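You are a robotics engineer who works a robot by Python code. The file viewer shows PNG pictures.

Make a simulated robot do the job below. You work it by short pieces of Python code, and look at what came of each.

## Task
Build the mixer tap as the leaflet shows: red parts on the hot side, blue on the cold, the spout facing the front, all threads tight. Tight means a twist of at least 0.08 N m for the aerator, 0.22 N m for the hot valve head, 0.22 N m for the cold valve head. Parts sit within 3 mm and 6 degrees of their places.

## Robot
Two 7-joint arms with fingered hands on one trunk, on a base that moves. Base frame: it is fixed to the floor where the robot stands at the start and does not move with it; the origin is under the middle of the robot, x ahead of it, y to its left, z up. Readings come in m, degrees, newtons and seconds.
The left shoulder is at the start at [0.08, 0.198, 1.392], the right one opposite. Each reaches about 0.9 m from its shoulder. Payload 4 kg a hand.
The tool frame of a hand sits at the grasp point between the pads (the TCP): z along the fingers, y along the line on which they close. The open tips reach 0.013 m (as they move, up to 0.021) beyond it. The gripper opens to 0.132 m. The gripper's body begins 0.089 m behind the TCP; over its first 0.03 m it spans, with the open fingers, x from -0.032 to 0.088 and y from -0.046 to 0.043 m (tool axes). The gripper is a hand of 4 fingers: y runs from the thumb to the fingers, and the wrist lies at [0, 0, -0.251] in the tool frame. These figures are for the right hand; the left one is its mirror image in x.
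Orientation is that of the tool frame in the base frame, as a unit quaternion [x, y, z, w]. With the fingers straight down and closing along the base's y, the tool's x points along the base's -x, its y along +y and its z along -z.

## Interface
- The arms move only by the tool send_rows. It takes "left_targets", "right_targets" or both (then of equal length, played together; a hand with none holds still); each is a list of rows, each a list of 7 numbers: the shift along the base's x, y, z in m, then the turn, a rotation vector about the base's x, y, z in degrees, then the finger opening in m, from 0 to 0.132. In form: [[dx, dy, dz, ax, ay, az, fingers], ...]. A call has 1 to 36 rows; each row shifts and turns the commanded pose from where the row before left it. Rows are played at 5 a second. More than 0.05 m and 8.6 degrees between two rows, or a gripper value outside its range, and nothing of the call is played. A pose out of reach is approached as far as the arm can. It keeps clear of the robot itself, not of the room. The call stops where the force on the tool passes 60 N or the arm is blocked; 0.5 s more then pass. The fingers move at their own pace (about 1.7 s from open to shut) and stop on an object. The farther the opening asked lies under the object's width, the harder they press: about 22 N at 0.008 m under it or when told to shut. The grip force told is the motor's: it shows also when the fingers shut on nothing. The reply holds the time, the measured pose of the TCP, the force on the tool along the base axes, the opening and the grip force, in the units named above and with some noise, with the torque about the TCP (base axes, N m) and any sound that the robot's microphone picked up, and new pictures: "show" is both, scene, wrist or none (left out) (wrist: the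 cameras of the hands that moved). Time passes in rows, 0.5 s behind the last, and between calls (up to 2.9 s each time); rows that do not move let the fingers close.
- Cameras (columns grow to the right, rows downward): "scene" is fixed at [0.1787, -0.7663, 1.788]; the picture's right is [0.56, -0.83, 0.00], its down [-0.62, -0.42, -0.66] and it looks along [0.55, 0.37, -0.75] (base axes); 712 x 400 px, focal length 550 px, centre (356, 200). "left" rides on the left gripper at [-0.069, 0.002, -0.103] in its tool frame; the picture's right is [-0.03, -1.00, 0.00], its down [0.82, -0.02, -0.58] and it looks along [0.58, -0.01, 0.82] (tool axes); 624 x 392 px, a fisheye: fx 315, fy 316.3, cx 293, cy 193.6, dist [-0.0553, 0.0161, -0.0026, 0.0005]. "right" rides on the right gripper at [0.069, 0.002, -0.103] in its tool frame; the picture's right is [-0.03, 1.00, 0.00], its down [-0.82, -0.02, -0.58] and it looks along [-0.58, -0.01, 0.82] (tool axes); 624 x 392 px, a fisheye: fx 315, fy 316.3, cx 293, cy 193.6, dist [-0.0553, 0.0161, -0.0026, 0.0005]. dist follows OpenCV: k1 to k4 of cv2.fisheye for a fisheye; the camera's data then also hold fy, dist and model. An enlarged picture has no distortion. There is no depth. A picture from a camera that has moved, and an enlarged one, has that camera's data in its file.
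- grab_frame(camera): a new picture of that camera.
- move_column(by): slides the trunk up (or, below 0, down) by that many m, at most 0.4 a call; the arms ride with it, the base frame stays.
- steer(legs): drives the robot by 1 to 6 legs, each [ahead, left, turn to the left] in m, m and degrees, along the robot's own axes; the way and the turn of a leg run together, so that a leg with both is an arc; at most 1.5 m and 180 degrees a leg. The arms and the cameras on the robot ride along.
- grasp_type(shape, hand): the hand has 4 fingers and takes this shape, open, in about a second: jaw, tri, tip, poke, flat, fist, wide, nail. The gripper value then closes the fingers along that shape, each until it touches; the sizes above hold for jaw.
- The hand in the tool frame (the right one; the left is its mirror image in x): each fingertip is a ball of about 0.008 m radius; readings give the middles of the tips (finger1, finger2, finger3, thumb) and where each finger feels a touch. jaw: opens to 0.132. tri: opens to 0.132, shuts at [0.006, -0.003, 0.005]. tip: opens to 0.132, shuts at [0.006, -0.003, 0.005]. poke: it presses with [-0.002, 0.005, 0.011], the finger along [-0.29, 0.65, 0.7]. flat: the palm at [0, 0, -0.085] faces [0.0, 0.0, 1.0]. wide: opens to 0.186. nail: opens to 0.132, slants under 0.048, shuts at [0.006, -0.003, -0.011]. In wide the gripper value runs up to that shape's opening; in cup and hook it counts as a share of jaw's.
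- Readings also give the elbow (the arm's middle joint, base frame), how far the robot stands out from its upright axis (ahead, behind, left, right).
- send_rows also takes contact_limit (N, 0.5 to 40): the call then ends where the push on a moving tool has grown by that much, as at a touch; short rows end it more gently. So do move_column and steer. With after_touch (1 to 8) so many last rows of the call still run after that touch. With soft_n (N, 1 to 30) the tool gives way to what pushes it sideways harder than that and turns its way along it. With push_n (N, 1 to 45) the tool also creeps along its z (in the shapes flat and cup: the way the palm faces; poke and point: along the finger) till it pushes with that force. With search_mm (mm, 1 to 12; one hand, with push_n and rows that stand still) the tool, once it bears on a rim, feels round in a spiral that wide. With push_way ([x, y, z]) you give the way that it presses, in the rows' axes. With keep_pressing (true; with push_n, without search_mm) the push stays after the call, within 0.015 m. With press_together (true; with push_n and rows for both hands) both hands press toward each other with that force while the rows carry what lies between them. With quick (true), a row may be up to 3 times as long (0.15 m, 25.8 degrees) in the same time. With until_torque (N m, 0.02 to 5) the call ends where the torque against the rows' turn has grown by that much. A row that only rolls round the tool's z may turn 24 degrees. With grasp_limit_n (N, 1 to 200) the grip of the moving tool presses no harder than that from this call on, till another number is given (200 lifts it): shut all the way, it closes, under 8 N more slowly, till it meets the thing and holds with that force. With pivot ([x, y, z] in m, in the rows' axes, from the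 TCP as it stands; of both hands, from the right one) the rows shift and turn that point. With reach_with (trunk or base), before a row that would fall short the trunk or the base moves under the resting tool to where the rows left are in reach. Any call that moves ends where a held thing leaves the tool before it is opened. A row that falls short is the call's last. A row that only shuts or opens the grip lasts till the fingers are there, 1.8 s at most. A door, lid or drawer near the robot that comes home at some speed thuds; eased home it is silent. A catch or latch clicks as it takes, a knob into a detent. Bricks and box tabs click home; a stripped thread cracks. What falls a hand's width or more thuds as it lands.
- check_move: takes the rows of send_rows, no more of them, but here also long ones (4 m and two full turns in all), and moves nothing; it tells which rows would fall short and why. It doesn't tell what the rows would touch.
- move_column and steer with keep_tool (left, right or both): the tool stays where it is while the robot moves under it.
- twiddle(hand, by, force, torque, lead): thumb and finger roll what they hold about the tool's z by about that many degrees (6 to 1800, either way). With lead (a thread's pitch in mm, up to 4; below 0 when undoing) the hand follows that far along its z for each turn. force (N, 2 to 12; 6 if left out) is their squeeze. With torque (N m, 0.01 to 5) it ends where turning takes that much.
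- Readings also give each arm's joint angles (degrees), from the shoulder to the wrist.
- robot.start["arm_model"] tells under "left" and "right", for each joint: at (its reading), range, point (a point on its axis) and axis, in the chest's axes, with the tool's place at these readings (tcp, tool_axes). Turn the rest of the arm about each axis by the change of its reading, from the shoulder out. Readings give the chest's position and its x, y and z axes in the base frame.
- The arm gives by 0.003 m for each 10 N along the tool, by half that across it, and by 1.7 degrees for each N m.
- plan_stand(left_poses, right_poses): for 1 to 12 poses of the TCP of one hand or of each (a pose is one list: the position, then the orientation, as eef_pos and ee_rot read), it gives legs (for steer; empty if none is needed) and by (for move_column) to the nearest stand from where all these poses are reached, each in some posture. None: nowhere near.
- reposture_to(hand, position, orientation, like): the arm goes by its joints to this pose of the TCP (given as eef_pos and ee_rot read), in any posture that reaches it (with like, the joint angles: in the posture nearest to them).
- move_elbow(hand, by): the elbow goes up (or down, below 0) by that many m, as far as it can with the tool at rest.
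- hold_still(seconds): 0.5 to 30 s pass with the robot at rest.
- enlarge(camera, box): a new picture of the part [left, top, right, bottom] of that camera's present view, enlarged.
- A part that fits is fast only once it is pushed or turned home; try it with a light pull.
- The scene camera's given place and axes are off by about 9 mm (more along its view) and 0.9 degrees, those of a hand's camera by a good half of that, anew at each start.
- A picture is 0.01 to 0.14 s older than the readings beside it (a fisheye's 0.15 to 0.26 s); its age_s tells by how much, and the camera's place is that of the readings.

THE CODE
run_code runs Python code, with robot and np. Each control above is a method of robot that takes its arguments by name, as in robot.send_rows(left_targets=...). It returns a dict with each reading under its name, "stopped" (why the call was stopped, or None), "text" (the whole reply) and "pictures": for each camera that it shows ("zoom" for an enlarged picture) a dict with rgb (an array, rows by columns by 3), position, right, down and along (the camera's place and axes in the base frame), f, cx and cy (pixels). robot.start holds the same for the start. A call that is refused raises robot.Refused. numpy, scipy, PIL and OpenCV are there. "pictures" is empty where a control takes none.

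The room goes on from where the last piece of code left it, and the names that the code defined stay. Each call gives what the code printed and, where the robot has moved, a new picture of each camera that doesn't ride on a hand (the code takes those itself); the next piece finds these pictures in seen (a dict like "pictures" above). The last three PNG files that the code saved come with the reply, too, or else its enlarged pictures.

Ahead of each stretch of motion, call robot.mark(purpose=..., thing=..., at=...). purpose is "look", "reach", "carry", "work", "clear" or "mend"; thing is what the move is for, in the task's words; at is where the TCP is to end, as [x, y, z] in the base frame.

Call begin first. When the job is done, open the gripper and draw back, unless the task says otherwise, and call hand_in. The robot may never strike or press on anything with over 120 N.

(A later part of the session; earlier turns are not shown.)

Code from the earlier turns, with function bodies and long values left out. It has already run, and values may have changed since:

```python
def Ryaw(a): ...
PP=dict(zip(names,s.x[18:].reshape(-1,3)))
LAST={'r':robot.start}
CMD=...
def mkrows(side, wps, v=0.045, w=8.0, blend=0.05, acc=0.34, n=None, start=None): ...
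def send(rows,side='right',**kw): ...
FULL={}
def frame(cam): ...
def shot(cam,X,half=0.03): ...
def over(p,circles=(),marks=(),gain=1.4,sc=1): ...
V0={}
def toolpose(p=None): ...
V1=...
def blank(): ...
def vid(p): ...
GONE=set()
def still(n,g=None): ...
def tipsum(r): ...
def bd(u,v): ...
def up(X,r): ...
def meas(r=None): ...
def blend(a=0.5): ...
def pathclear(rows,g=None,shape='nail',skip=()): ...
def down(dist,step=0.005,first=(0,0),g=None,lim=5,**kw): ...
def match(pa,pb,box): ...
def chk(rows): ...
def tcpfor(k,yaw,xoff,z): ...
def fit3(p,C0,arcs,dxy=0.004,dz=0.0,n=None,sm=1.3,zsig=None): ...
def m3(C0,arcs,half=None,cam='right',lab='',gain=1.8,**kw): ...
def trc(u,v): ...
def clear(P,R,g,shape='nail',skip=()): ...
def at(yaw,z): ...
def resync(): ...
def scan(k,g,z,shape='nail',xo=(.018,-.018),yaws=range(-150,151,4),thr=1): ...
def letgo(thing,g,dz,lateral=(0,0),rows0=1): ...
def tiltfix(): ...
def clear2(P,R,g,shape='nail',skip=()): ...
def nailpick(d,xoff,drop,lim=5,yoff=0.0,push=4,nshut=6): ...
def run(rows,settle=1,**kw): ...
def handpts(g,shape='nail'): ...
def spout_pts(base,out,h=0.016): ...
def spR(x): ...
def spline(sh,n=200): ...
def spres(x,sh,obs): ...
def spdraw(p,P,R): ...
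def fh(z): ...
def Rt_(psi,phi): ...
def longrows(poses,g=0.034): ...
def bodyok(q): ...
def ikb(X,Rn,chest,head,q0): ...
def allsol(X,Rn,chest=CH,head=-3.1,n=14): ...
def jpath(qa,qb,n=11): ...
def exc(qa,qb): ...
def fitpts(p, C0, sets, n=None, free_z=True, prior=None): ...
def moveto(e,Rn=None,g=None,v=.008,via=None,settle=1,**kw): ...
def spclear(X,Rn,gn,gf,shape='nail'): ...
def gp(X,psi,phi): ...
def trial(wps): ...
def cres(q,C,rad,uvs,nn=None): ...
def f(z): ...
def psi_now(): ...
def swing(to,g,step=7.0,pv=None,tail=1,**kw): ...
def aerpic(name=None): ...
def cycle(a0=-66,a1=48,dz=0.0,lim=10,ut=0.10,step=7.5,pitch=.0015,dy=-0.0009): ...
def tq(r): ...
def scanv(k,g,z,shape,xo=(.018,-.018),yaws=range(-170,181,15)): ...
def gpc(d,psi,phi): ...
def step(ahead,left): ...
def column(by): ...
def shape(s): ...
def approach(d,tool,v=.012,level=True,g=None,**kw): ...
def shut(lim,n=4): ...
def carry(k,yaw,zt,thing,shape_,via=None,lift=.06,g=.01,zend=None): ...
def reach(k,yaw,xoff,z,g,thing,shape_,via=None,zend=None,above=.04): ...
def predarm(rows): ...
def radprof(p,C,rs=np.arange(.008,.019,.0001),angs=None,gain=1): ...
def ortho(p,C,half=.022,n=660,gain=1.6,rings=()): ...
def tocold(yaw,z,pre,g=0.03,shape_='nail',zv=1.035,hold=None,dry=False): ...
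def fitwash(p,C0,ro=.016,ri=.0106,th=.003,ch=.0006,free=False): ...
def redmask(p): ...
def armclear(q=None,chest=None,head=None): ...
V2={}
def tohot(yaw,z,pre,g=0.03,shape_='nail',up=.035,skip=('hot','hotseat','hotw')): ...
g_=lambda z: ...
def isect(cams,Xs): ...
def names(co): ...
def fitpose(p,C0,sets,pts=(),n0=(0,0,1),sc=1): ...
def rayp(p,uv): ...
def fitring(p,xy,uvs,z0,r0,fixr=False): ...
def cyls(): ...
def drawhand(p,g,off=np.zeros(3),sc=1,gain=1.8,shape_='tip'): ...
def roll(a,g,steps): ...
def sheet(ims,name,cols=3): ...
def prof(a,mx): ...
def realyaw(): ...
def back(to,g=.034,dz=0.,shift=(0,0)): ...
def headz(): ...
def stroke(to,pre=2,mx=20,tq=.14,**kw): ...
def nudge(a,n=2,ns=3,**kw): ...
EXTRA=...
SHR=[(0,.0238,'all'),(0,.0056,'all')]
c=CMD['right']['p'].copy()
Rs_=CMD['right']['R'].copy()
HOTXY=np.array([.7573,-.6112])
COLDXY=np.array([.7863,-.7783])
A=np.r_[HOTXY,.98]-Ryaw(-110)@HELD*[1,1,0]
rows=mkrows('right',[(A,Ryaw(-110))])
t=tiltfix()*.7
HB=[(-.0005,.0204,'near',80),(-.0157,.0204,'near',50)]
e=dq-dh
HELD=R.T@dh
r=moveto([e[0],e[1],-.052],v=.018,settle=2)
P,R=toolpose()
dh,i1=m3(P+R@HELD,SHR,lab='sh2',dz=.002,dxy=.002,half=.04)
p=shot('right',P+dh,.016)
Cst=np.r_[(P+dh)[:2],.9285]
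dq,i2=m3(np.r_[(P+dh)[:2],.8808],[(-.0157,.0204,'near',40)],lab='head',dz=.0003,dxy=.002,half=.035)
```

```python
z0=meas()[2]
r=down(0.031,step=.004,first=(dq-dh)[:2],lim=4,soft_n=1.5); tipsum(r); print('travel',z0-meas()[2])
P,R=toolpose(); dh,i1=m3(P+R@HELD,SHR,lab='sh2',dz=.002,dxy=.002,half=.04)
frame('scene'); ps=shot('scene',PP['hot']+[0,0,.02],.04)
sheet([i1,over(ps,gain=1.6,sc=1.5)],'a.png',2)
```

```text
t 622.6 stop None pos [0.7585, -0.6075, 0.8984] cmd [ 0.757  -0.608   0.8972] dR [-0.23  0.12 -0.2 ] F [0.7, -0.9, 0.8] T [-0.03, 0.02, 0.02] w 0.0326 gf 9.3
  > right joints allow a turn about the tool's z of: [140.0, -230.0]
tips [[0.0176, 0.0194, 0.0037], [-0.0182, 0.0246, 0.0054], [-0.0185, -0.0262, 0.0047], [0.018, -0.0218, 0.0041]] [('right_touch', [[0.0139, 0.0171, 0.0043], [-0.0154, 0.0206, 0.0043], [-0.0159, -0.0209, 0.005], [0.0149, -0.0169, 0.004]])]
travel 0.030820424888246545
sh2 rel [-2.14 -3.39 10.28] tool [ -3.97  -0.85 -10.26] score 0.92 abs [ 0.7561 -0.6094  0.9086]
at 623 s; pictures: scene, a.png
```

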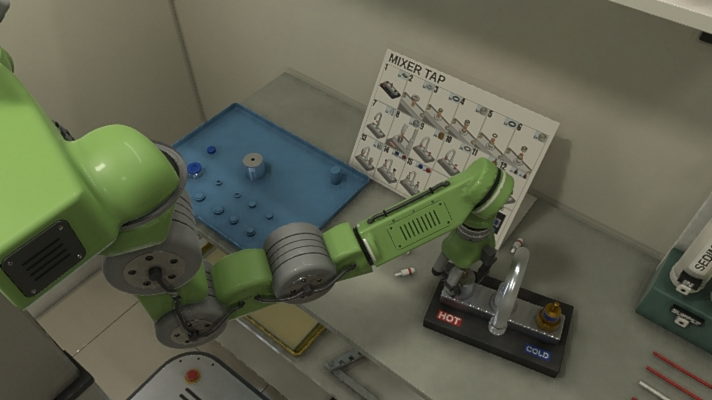

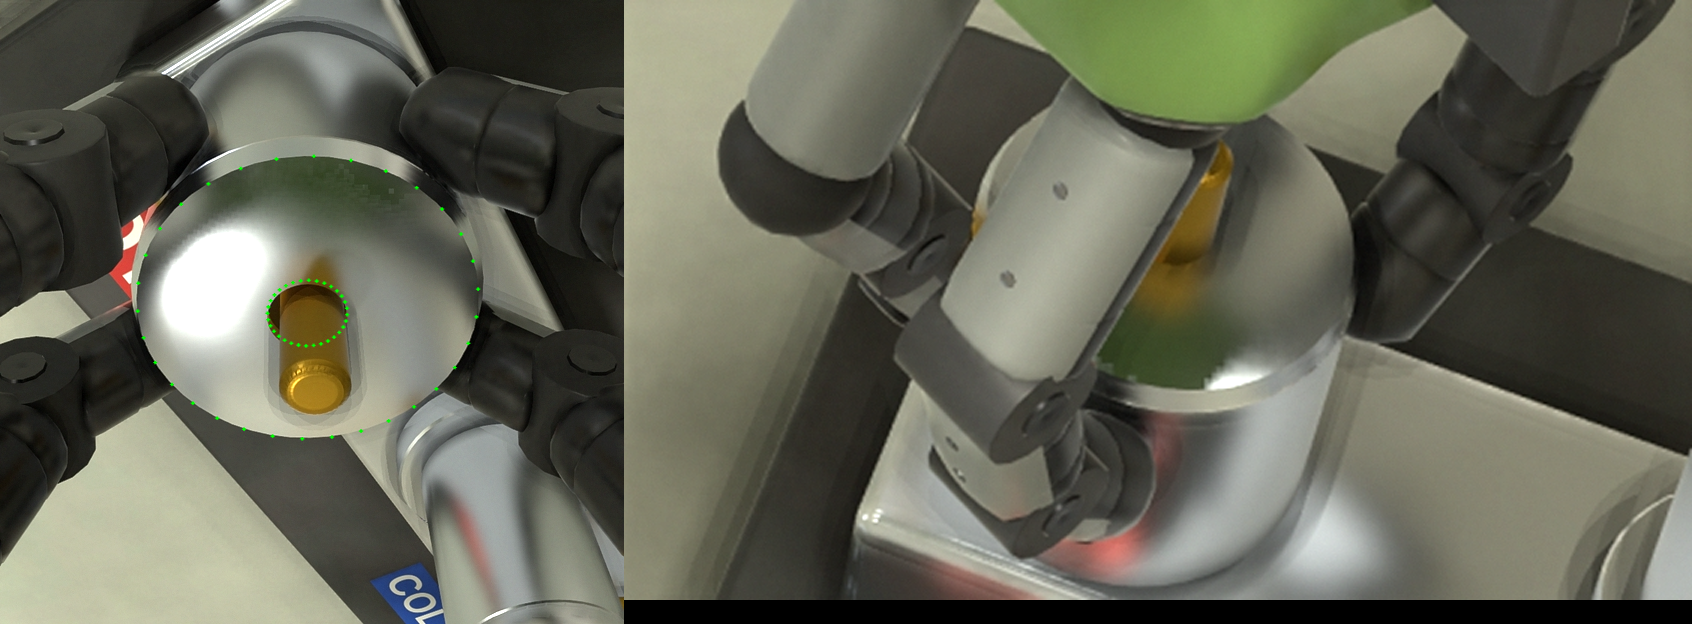

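```python
z0=meas()[2]
r=down(0.005,step=.0017,lim=5); tipsum(r); print('travel',z0-meas()[2])
P,R=toolpose(); dh,i1=m3(P+R@HELD,SHR,lab='sh2',dz=.002,dxy=.002,half=.04)
frame('scene'); ps2=shot('scene',PP['hot']+[0,0,.02],.04)
sheet([i1,over(ps2,gain=1.6,sc=1.5)],'a.png',2)
```

```text
t 623.8 stop stopped in row 3 (right hand): the force on the tool changed by as much as was asked; the commanded pose now lies on the row's line, as far along as the tool got pos [0.7603, -0.6076, 0.898] cmd [ 0.757  -0.608   0.8922] dR [-0.32  0.06 -0.2 ] F [0.4, -1.8, 1.3] T [-0.01, 0.02, 0.01] w 0.0326 gf 9.1
  > right joints allow a turn about the tool's z of: [140.0, -230.0]
  > stopped in row 3 (right hand): the force on the tool changed by as much as was asked; the commanded pose now lies on the row's line, as far along as the tool got
tips [[0.0176, 0.0194, 0.0037], [-0.0182, 0.0246, 0.0054], [-0.0185, -0.0262, 0.0047], [0.018, -0.0218, 0.0041]] [('right_touch', [[0.0142, 0.0161, 0.0042], [-0.0147, 0.0194, 0.005], [-0.0156, -0.0211, 0.0053], [0.0148, -0.0165, 0.0041]])]
travel -0.00022796693078297459
sh2 rel [-2.05 -3.3  10.76] tool [ -3.87  -0.78 -10.73] score 0.95 abs [ 0.7584 -0.6109  0.9099]
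at 624 s; pictures: scene, a.png
```

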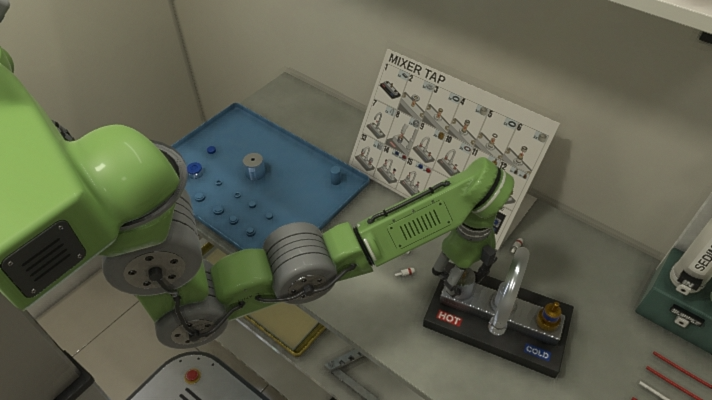

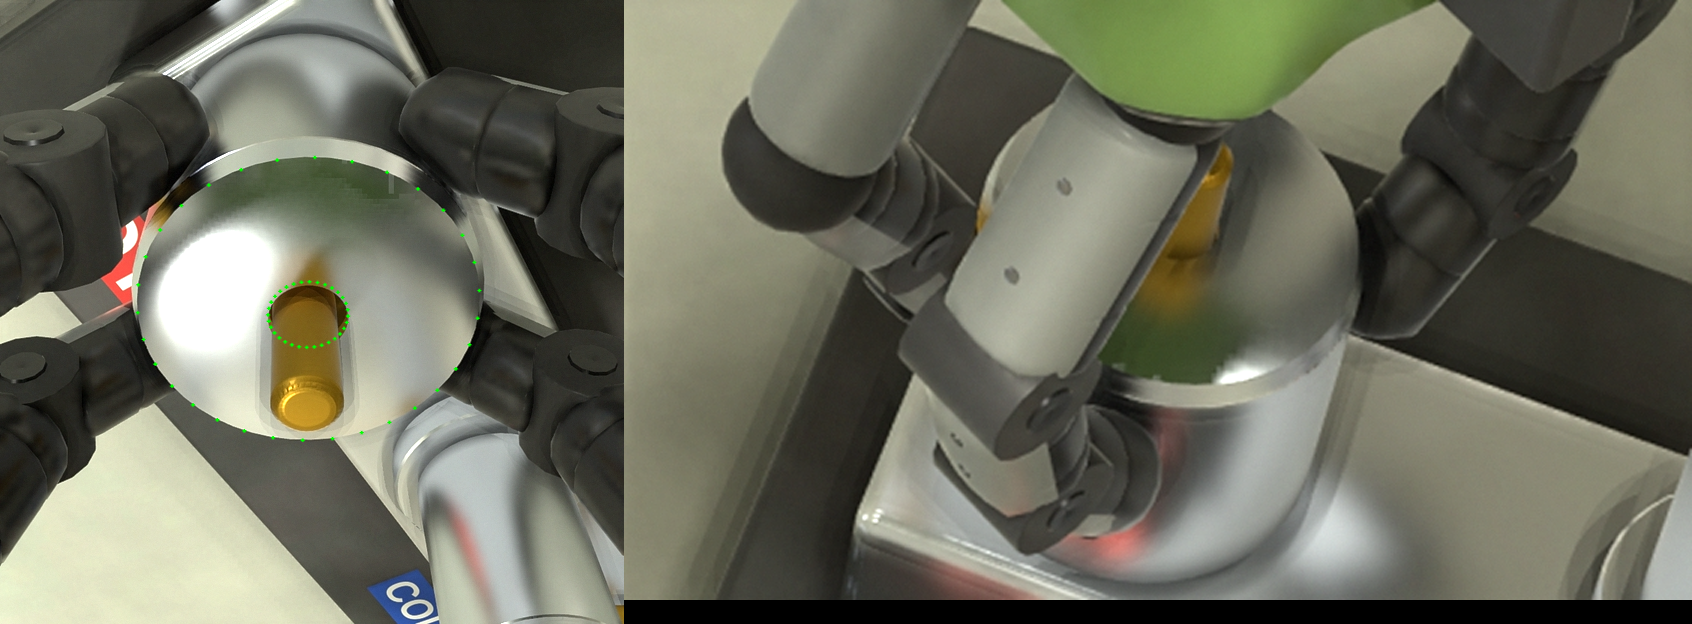

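```python
EXTRA=[x for x in EXTRA if x[0] not in('hoth0','hoth1')]+[('hotsh',np.r_[HOTXY,.910],.0247)]
CMD['right']['p']=meas(); c=CMD['right']['p'].copy()
robot.mark(purpose='clear',thing='shroud (hot side)',at=[float(x) for x in c+[0,0,.055]])
r=send(still(1,.049)+mkrows('right',[(c+[0,0,.055],None,.049)],start=dict(CMD['right'],g=.049),v=.04)); frame('right'); blend()
P,R=toolpose(); ds,i0=m3(np.r_[HOTXY,.91],SHR[:1],lab='hot shroud',dz=.003,dxy=.003,half=.04)
c=CMD['right']['p'].copy(); A=np.r_[PP['sh1'][:2],.875]
robot.mark(purpose='reach',thing='shroud (cold side)',at=[float(A[0]),float(A[1]),0.842])
rows=mkrows('right',[((.80,-.50,.95),Ryaw(-112)),(A+[.003,-.06,.04],Ryaw(-125),.051),(A,)],blend=.05)
pc=pathclear(rows,None,'tip',skip=('sh1',)); print(len(rows),min(pc))
r=run(rows) if min(pc)[0]>6 else None
if r:
    P,R=toolpose(); d,i1=m3(PP['sh1'],SHR,lab='sh1',dz=.002,dxy=.005,half=.04)
    frame('scene'); ps=shot('scene',PP['hot']+[0,0,.02],.04)
    sheet([i0,i1,over(ps,gain=1.6)[:,50:674]],'a.png',3)
```

```text
t 626.1 stop None pos [0.7575, -0.6086, 0.9516] cmd [ 0.7604 -0.6076  0.9536] dR [-0.32  0.06 -0.2 ] F [0.4, 0.8, 0.4] T [0.02, -0.06, 0.02] w 0.0492 gf 0.1
  > right joints allow a turn about the tool's z of: [130.0, -230.0]
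hot shroud rel [ -0.41   0.53 -37.21] tool [ 0.58 -0.59 37.2 ] score 0.92 abs [ 0.7578 -0.6072  0.9136]
16 (24.5, 'hoth2')
t 630.3 stop None pos [0.8098, -0.033, 0.8753] cmd [ 0.8106 -0.0328  0.875 ] dR [-0.31  0.1  -0.08] F [-0.1, 0.6, -0.4] T [-0.02, -0.02, 0.0] w 0.0506 gf 0.1
  > right joints allow a turn about the tool's z of: [60.0, -310.0]
sh1 rel [ -2.22  -0.99 -23.91] tool [-1.95 -1.26 23.92] score 1.15 abs [ 0.8085 -0.0336  0.8512]
at 630 s; pictures: scene, a.png
```

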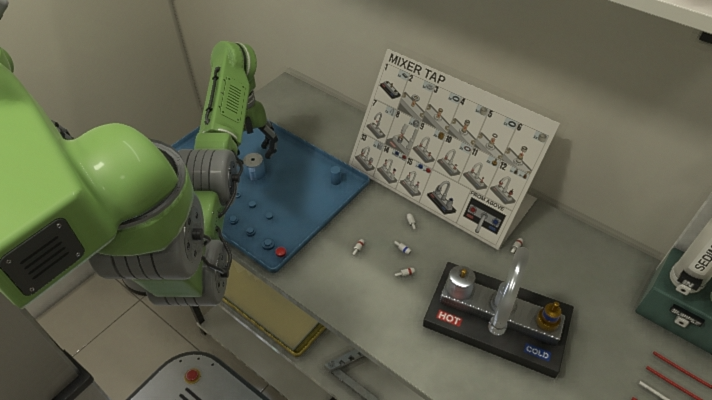

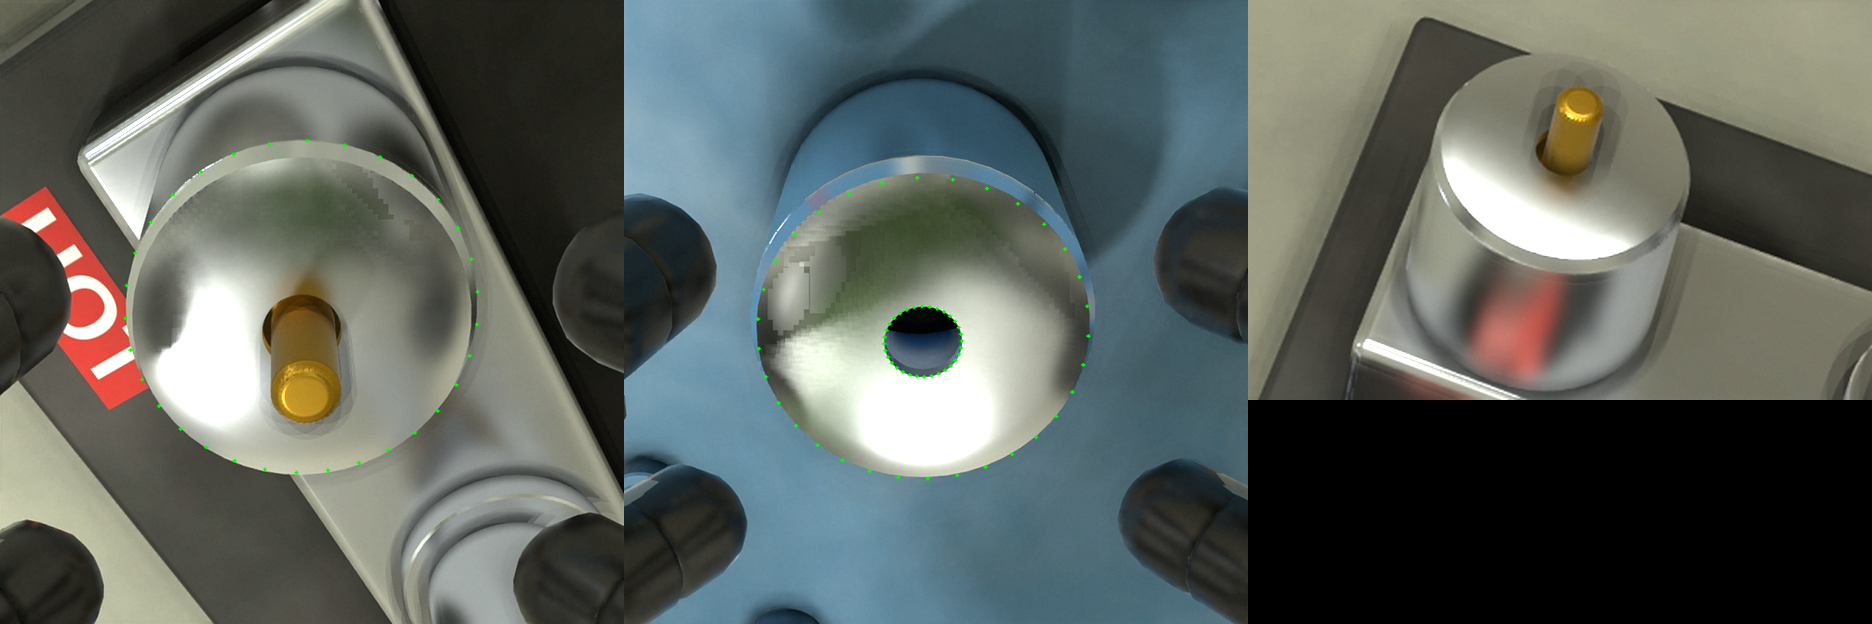

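```python
d=R@np.array([-.0014,-.0013,.023])
r=approach(d,[.0002,0,-.010],v=.014,contact_limit=4)
r=send(still(3,0.0),grasp_limit_n=9); frame('right'); tipsum(r)
P,R=toolpose(); dh,i1=m3(P+R@[0,0,-.01],SHR,lab='sh1',dz=.003,dxy=.003,half=.04); HELD=R.T@dh
GONE.add('sh1'); c=CMD['right']['p'].copy(); Rs_=CMD['right']['R'].copy(); A=np.r_[COLDXY,.98]-Ryaw(-130)@HELD*[1,1,0]
rows=[[0,0,.005,0,0,0,0],[0,0,.012,0,0,0,0]]+mkrows('right',[(c+[0,0,.10],Rs_),((.85,-.45,.985),Ryaw(-130)),((.858,-.68,1.005),),((.82,-.78,.995),),(A,)],start=dict(p=c+[0,0,.017],R=Rs_,g=0.),blend=.05)
pc=pathclear(rows,.033,'tip',skip=('cold',)); ex=[[0,0,-.02,0,0,0,0]]*4; pa=predarm(rows+ex); print(len(rows),min(pc),pa[0][-12:],pa[1],LAST['r']['chest position'])
print(robot.check_move(right_targets=rows+ex)['text'][:400])
sheet([i1,over(FULL['right'],gain=1.6)],'a.png',2)
```

```text
t 632.0 stop None pos [0.8073, -0.0347, 0.8421] cmd [ 0.8084 -0.0335  0.8421] dR [-0.31  0.1  -0.08] F [0.3, 0.1, -0.4] T [-0.01, 0.0, -0.02] w 0.0506 gf 0.1
  > right joints allow a turn about the tool's z of: [60.0, -300.0]
t 633.7 stop None pos [0.8072, -0.0348, 0.8422] cmd [ 0.8084 -0.0335  0.8421] dR [-0.31  0.1  -0.08] F [-0.2, -0.8, 0.8] T [-0.01, 0.0, -0.04] w 0.0324 gf 6.3
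  > right joints allow a turn about the tool's z of: [60.0, -300.0]
tips [[0.0183, 0.0242, 0.0047], [-0.0181, 0.023, 0.0046], [-0.0171, -0.0217, 0.0043], [0.019, -0.0241, 0.0055]] [('right_touch', [[0.0147, 0.0203, 0.0055], [-0.0136, 0.019, 0.0049], [-0.015, -0.0176, 0.0054], [0.0159, -0.0191, 0.0047]])]
sh1 rel [-0.03 -0.11 11.55] tool [ -0.17   0.05 -11.54] score 1.25 abs [ 0.8089 -0.0333  0.8531]
23 (5.9, 'spoutarch') [196, 169, 146, 126, 110, 101, 85, 76, 60, 45, 30, 15] [  44.   58.   12.   30.   44. -126.   37.] [0.3012, -0.1205, 1.2385]
every row is in reach
right fingertips at the last pose, as now bent (base frame): [[0.816, -0.78, 0.895], [0.792, -0.807, 0.895], [0.757, -0.778, 0.895], [0.779, -0.748, 0.895]]
at 634 s; pictures: scene, a.png
```

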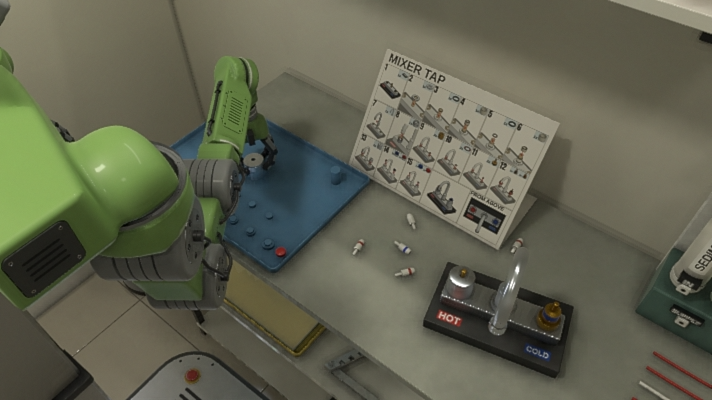

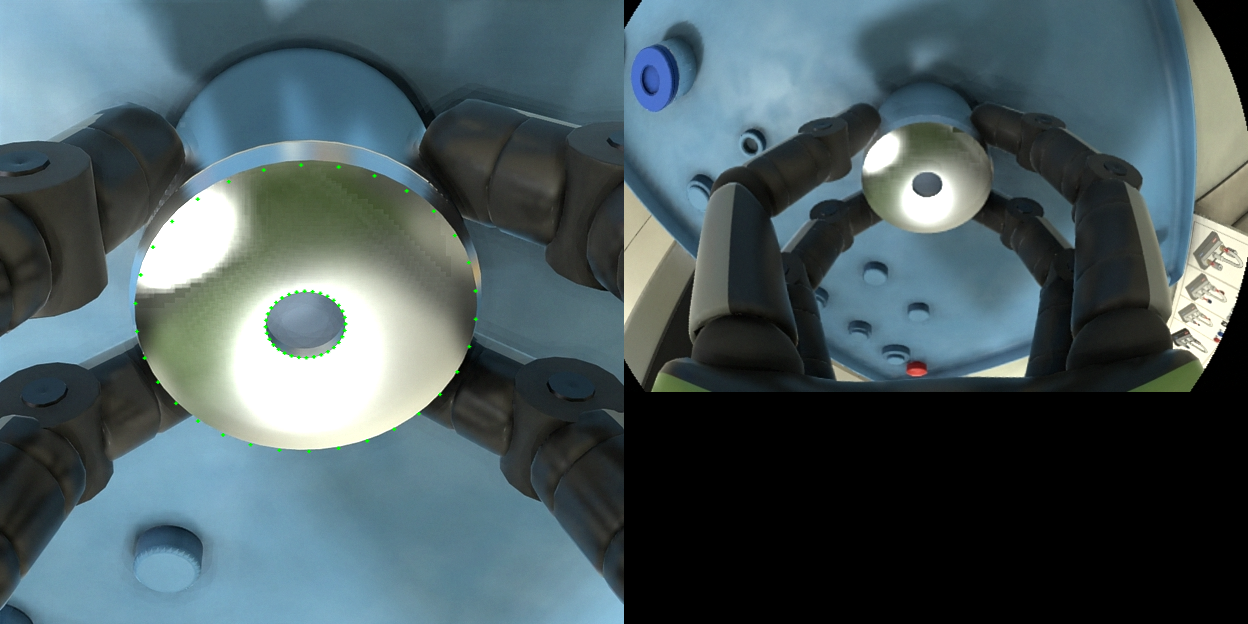

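```python
def search_cold(pre,start,zh,g,yaws,prerows=[],skip=('cold',)):
    out=[]
    for ya in yaws:
        for zv in(1.0,1.03):
            for w2,w3 in(((.86,-.69),(.825,-.765)),((.85,-.70),(.82,-.765)),((.865,-.70),(.815,-.775))):
                A=np.r_[COLDXY,zh]-Ryaw(ya)@HELD*[1,1,0]
                rows=prerows+mkrows('right',pre+[((.85,-.45,zv-.02),Ryaw(ya)),((*w2,zv),),((*w3,zv),),(A+[.002,0,min(.03,(zv-zh)*.6)],),(A,)],start=start,blend=.04)
                P_=CMD['right']['p']+np.cumsum(np.array(rows)[:,:3],0); ch_=np.array(LAST['r']['chest position']); sh_=ch_+[.065-.009,-.2,0]+[.009,-.003,0]
                rr=np.linalg.norm(P_+[0,0,.251]-sh_,axis=1).max()
                fine=[list(np.r_[np.array(w[:6])/2,w[6]]) for w in rows for _ in(0,1)]
                out.append((min(pathclear(fine,g,'tip',skip=skip)[4:])[0],round(rr,3),ya,zv,w2,rows))
    out=[o for o in out if o[1]<.641]; out.sort(key=lambda o:-o[0]); print([o[:5] for o in out[:8]]); return out
out=search_cold([(c+[0,0,.10],Rs_)],dict(p=c+[0,0,.017],R=Rs_,g=0.),.98,.033,(-160,-145,-130,-120),[[0,0,.005,0,0,0,0],[0,0,.012,0,0,0,0]])
blank()
```

```text
[(16.4, np.float64(0.633), -120, 1.03, (0.865, -0.7)), (14.6, np.float64(0.631), -120, 1.03, (0.86, -0.69)), (14.3, np.float64(0.627), -120, 1.03, (0.85, -0.7)), (12.7, np.float64(0.633), -130, 1.03, (0.865, -0.7)), (11.8, np.float64(0.635), -120, 1.0, (0.865, -0.7)), (11.4, np.float64(0.631), -130, 1.03, (0.86, -0.69)), (11.3, np.float64(0.635), -130, 1.0, (0.865, -0.7)), (11.1, np.float64(0.627), -130, 1.03, (0.85, -0.7))]
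at 634 s; pictures: z.png
```

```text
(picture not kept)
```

```python
robot.mark(purpose='carry',thing='shroud (cold side)',at=[float(COLDXY[0]),float(COLDXY[1]),.898])
r=run(out[0][5],settle=2); tipsum(r); print(armclear(),r['chest position'],predarm([[0,0,-.0205,0,0,0,0]]*4))
P,R=toolpose(); dh,i1=m3(P+R@HELD,SHR,lab='sh1',dz=.002,dxy=.002,half=.04)
dq,i2=m3(np.r_[COLDXY,.8808],HB,lab='head',dz=.002,dxy=.003,half=.035)
print((dq-dh)*1e3,tiltfix()); sheet([i1,i2],'a.png',2)
```

```text
t 639.8 stop None pos [0.7859, -0.7794, 0.98] cmd [ 0.7863 -0.7781  0.98  ] dR [0. 0. 0.] F [0.1, 0.3, -0.9] T [-0.02, 0.0, -0.01] w 0.0317 gf 9.5
  > right joints allow a turn about the tool's z of: [140.0, -220.0]
tips [[0.0183, 0.0242, 0.0047], [-0.0181, 0.023, 0.0046], [-0.019, -0.0213, 0.0035], [0.019, -0.0241, 0.0055]] [('right_touch', [[0.0161, 0.0207, 0.0048], [-0.0142, 0.0192, 0.0047], [-0.0152, -0.0172, 0.0041], [0.0164, -0.0191, 0.0051]])]
80 [0.3014, -0.1243, 1.239] ([62, 46, 30, 15], array([  44.,   56.,   18.,   27.,   43., -124.,   26.]))
sh1 rel [ 0.67  0.3  11.97] tool [  0.6    0.4  -11.97] score 0.92 abs [ 0.7857 -0.7782  0.9906]
head rel [  0.13   2.88 -98.74] tool [ 2.56 -1.11 98.75] score 0.95 abs [ 0.7852 -0.7757  0.8799]
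[  -0.5383    2.5755 -110.7149] [-0.0332 -0.0537 -0.    ]
at 640 s; pictures: scene, a.png
```

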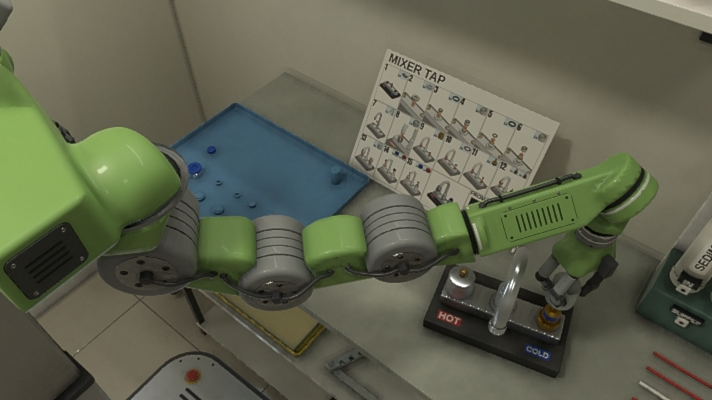

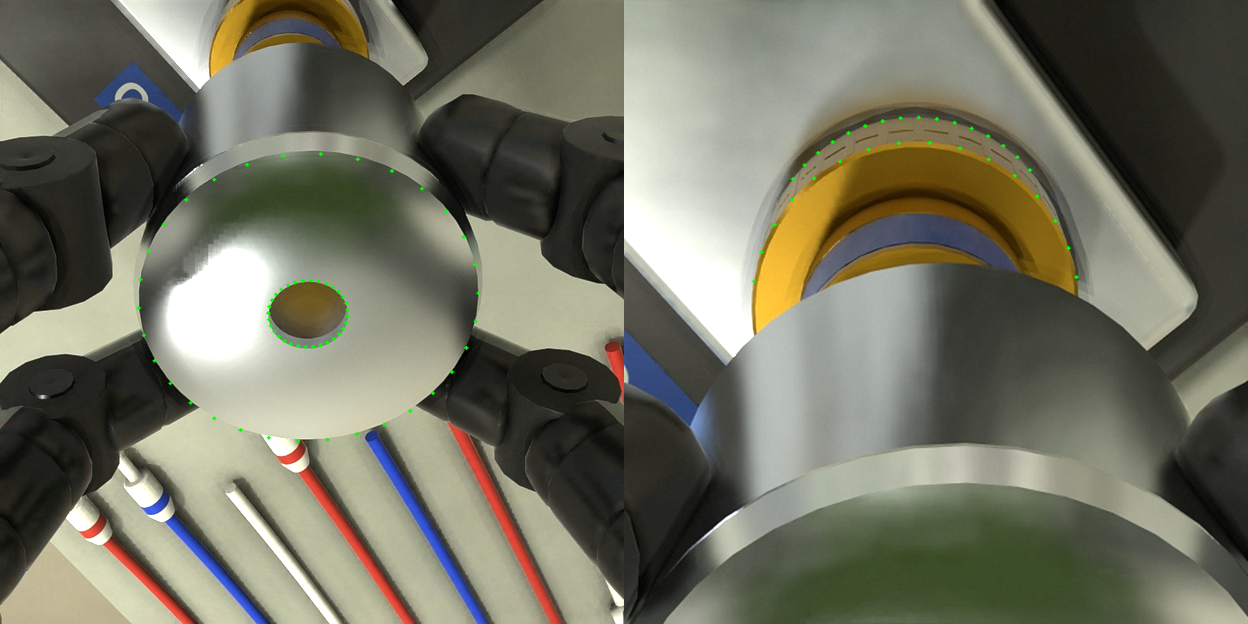

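```python
e=dq-dh; HELD=R.T@dh
r=moveto([e[0],e[1],-.053],via=[e[0],e[1],-.02],v=.018,settle=2)
P,R=toolpose(); dh,i1=m3(P+R@HELD,SHR,lab='sh1',dz=.002,dxy=.002,half=.04)
p=shot('right',P+dh,.016); Cst=np.r_[(P+dh)[:2],(P+dh)[2]-.0105]
db,i3=m3(P+dh-[0,0,.048],[(0,.0247,'near',40)],lab='shroud bottom',dz=.0003,dxy=.003,half=.035)
dq,i2=m3(P+dh-[0,0,.0577],[(-.0157,.0204,'near',40)],lab='head',dz=.0003,dxy=.002,half=.035)
print((dq-dh)*1e3,(db-dh)*1e3,armclear()); sheet([over(p,circles=[(Cst-[0,0,.001],.0045)],gain=1.8),i2,i3],'a.png',3)
```

```text
t 641.1 stop None pos [0.7851, -0.7759, 0.9272] cmd [ 0.7854 -0.776   0.9267] dR [0. 0. 0.] F [-0.7, 0.9, -0.6] T [-0.01, 0.0, -0.01] w 0.0317 gf 9.2
  > right joints allow a turn about the tool's z of: [150.0, -200.0]
sh1 rel [ 0.54  0.06 11.7 ] tool [  0.32   0.44 -11.7 ] score 1.01 abs [ 0.7865 -0.7738  0.9392]
shroud bottom rel [  1.03   0.87 -34.05] tool [ 1.28  0.45 34.05] score 0.99 abs [ 0.787  -0.773   0.8935]
head rel [  0.77  -0.91 -46.61] tool [-0.4   1.11 46.61] score 0.59 abs [ 0.7867 -0.7748  0.8809]
[  0.2354  -0.9703 -58.3106] [  0.4958   0.8111 -45.748 ] 39
at 641 s; pictures: scene, a.png
```

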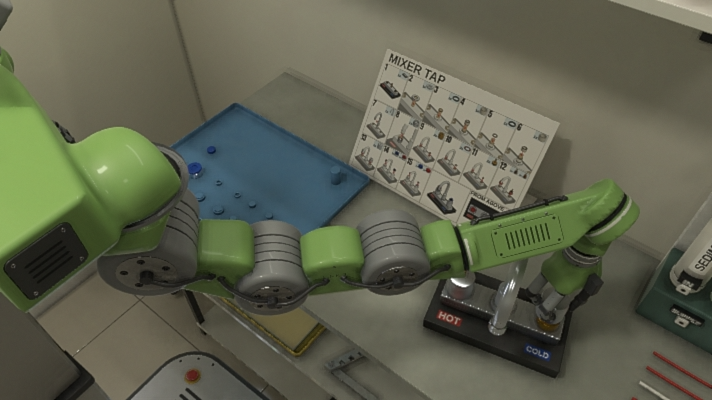

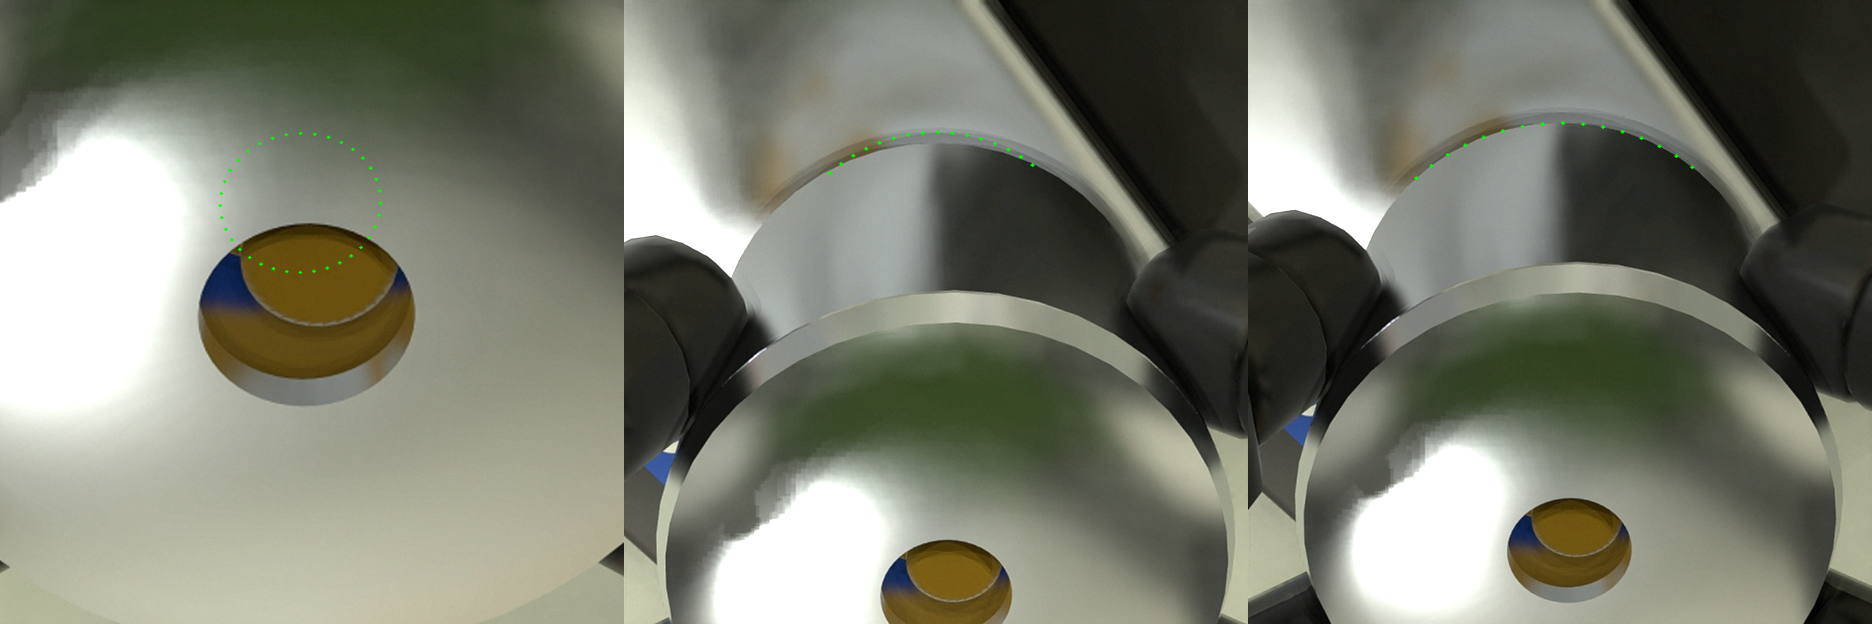

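```python
e=R@np.array([-.0025,.0009,0]); 
r=moveto([e[0],e[1],-.003],v=.004,settle=2)
P,R=toolpose(); dh,i1=m3(P+R@HELD,SHR,lab='sh1',dz=.002,dxy=.002,half=.04)
p=shot('right',P+dh,.016)
sheet([over(p,circles=[(P+dh-[0,0,.0074],.0045)],gain=1.8),over(shot('right',P+dh-[0,0,.05],.035),circles=[(P+dh-[0,0,.0706],.0204)],gain=1.8)],'a.png',3)
```

```text
t 642.2 stop None pos [0.7841, -0.7782, 0.9233] cmd [ 0.7849 -0.7786  0.9237] dR [0. 0. 0.] F [-0.1, -0.9, 0.3] T [-0.01, 0.01, 0.0] w 0.0317 gf 9.4
  > right joints allow a turn about the tool's z of: [150.0, -200.0]
sh1 rel [ 0.55  0.07 11.73] tool [  0.33   0.43 -11.73] score 1.03 abs [ 0.7857 -0.7777  0.9356]
at 642 s; pictures: scene, a.png
```

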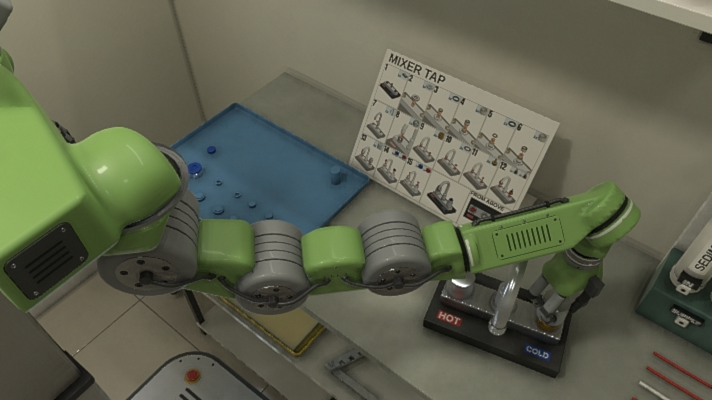

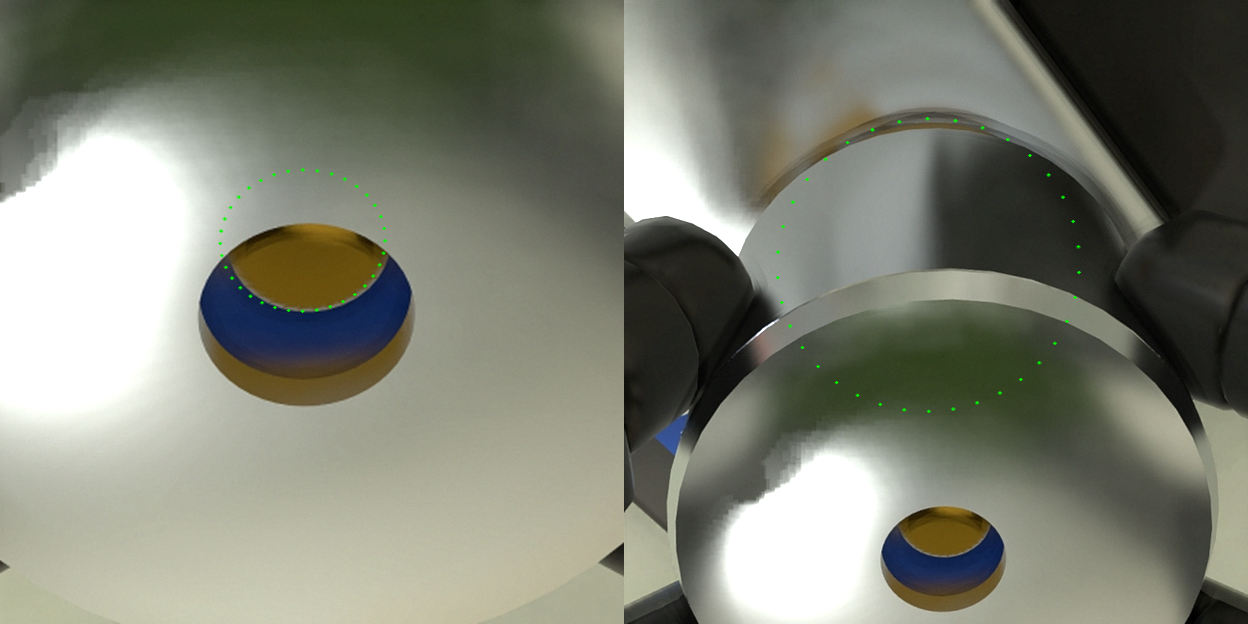

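```python
z0=meas()[2]
r=down(0.031,step=.004,lim=4.5,soft_n=1.5); tipsum(r); print('travel',z0-meas()[2],armclear())
P,R=toolpose(); dh,i1=m3(P+R@HELD,SHR,lab='sh1',dz=.002,dxy=.002,half=.04)
frame('scene'); ps=shot('scene',PP['cold']+[0,0,.02],.04)
sheet([i1,over(ps,gain=1.6,sc=1.5)],'a.png',2)
```

```text
t 644.5 stop stopped in row 8 (right hand): the force on the tool changed by as much as was asked; the commanded pose now lies on the row's line, as far along as the tool got pos [0.7853, -0.779, 0.8969] cmd [ 0.7849 -0.7786  0.8927] dR [0.1  0.06 0.  ] F [0.2, -0.7, 1.0] T [0.03, -0.01, 0.01] w 0.0311 gf 8.7
  > right joints allow a turn about the tool's z of: [150.0, -200.0]
  > stopped in row 8 (right hand): the force on the tool changed by as much as was asked; the commanded pose now lies on the row's line, as far along as the tool got
tips [[0.0183, 0.0242, 0.0047], [-0.0181, 0.0221, 0.0059], [-0.019, -0.0213, 0.0035], [0.019, -0.0241, 0.0055]] [('right_touch', [[0.0163, 0.02, 0.0055], [-0.0145, 0.0197, 0.0046], [-0.0145, -0.0171, 0.0037], [0.017, -0.019, 0.0046]])]
travel 0.026948030612511498 16
sh1 rel [ 0.74  0.34 11.98] tool [  0.67   0.45 -11.98] score 0.9 abs [ 0.7867 -0.7785  0.9083]
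at 644 s; pictures: scene, a.png
```

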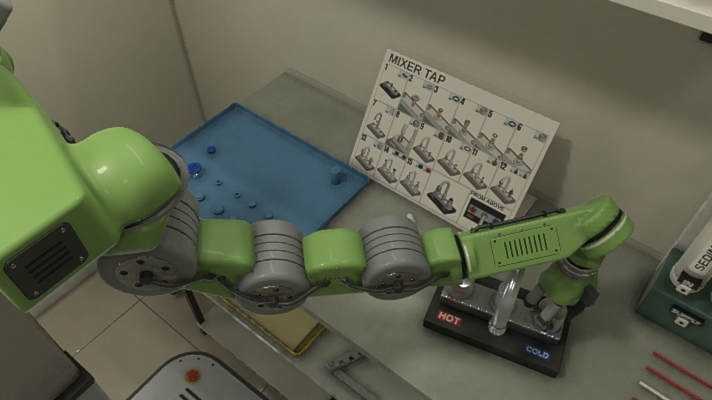

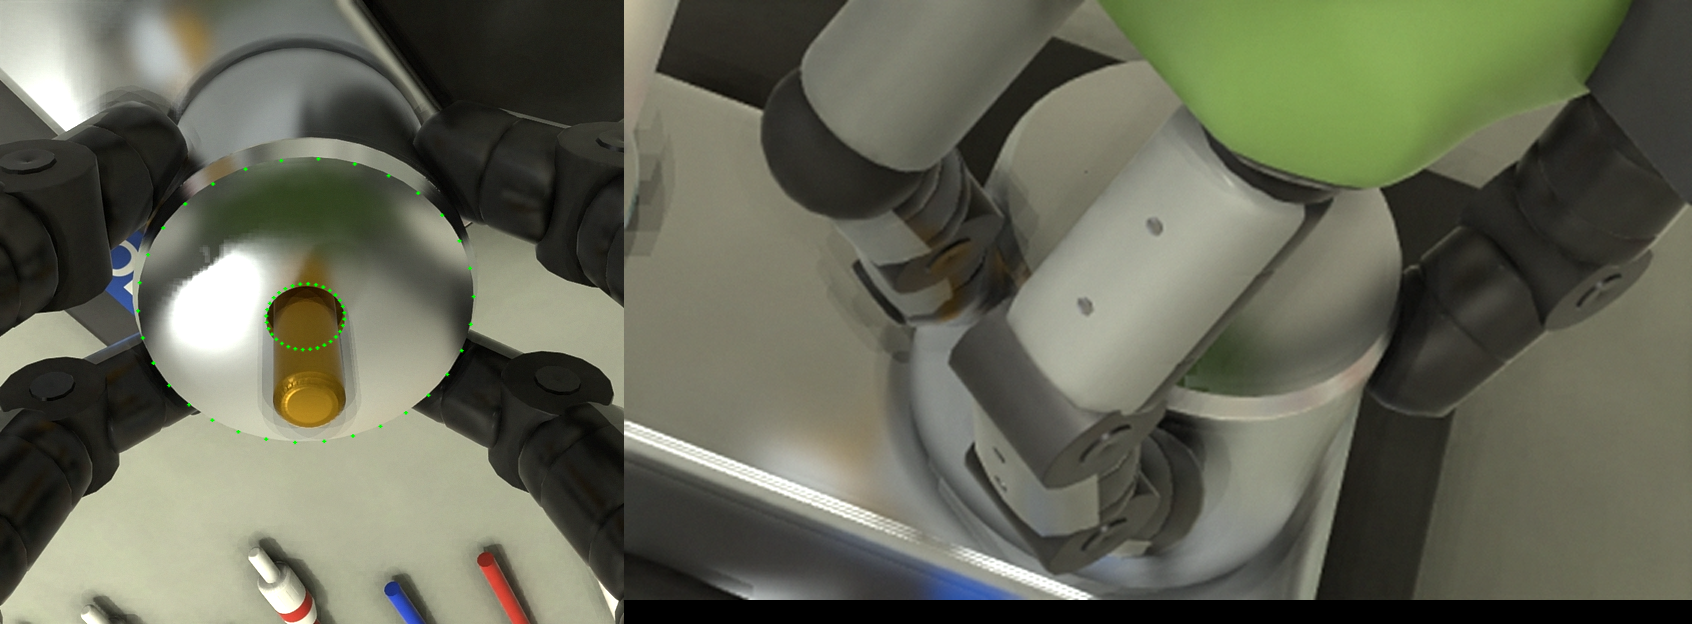

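```python
EXTRA=[x for x in EXTRA if x[0] not in('coldh0','coldh1')]+[('coldsh',np.r_[COLDXY,.910],.0247)]
CMD['right']['p']=meas(); c=CMD['right']['p'].copy()
robot.mark(purpose='clear',thing='shroud (cold side)',at=[float(x) for x in c+[0,0,.055]])
r=send(still(1,.049)+mkrows('right',[(c+[0,0,.055],None,.049)],start=dict(CMD['right'],g=.049),v=.04)); frame('right'); blend()
P,R=toolpose(); p0=shot('right',np.r_[COLDXY,.91],.04); frame('scene')
sk_=[shot('scene',PP[k]-[0,0,.008],.03) for k in('kb','cb','cr')]
sheet([over(p0,gain=1.6),over(V2['kb'],gain=1.6),over(V2['kb2'],gain=1.6)]+[over(x,gain=1.8)[:,44:668] for x in sk_],'a.png',3)
print([k for k in V0 if k[1] in('kb','kr','cb','cr')],list(V1))
```

```text
t 646.7 stop None pos [0.7857, -0.7797, 0.9525] cmd [ 0.7856 -0.7789  0.9516] dR [0. 0. 0.] F [-1.0, -0.6, -0.6] T [0.03, 0.0, -0.02] w 0.0488 gf 0.1
  > right joints allow a turn about the tool's z of: [140.0, -210.0]
[('scene', 'kr'), ('left', 'kr'), ('scene', 'kb'), ('left', 'kb'), ('scene', 'cr'), ('left', 'cr'), ('right', 'cr'), ('scene', 'cb')] ['flange', 'o1', 'o2', 'sl1', 'sl2', 'seat2', 'w1', 'w2', 'sh1', 'sh2', 'kb', 'cb', 'j1', 'j2', 'hbt', 'hrt']
at 647 s; pictures: scene, a.png
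```

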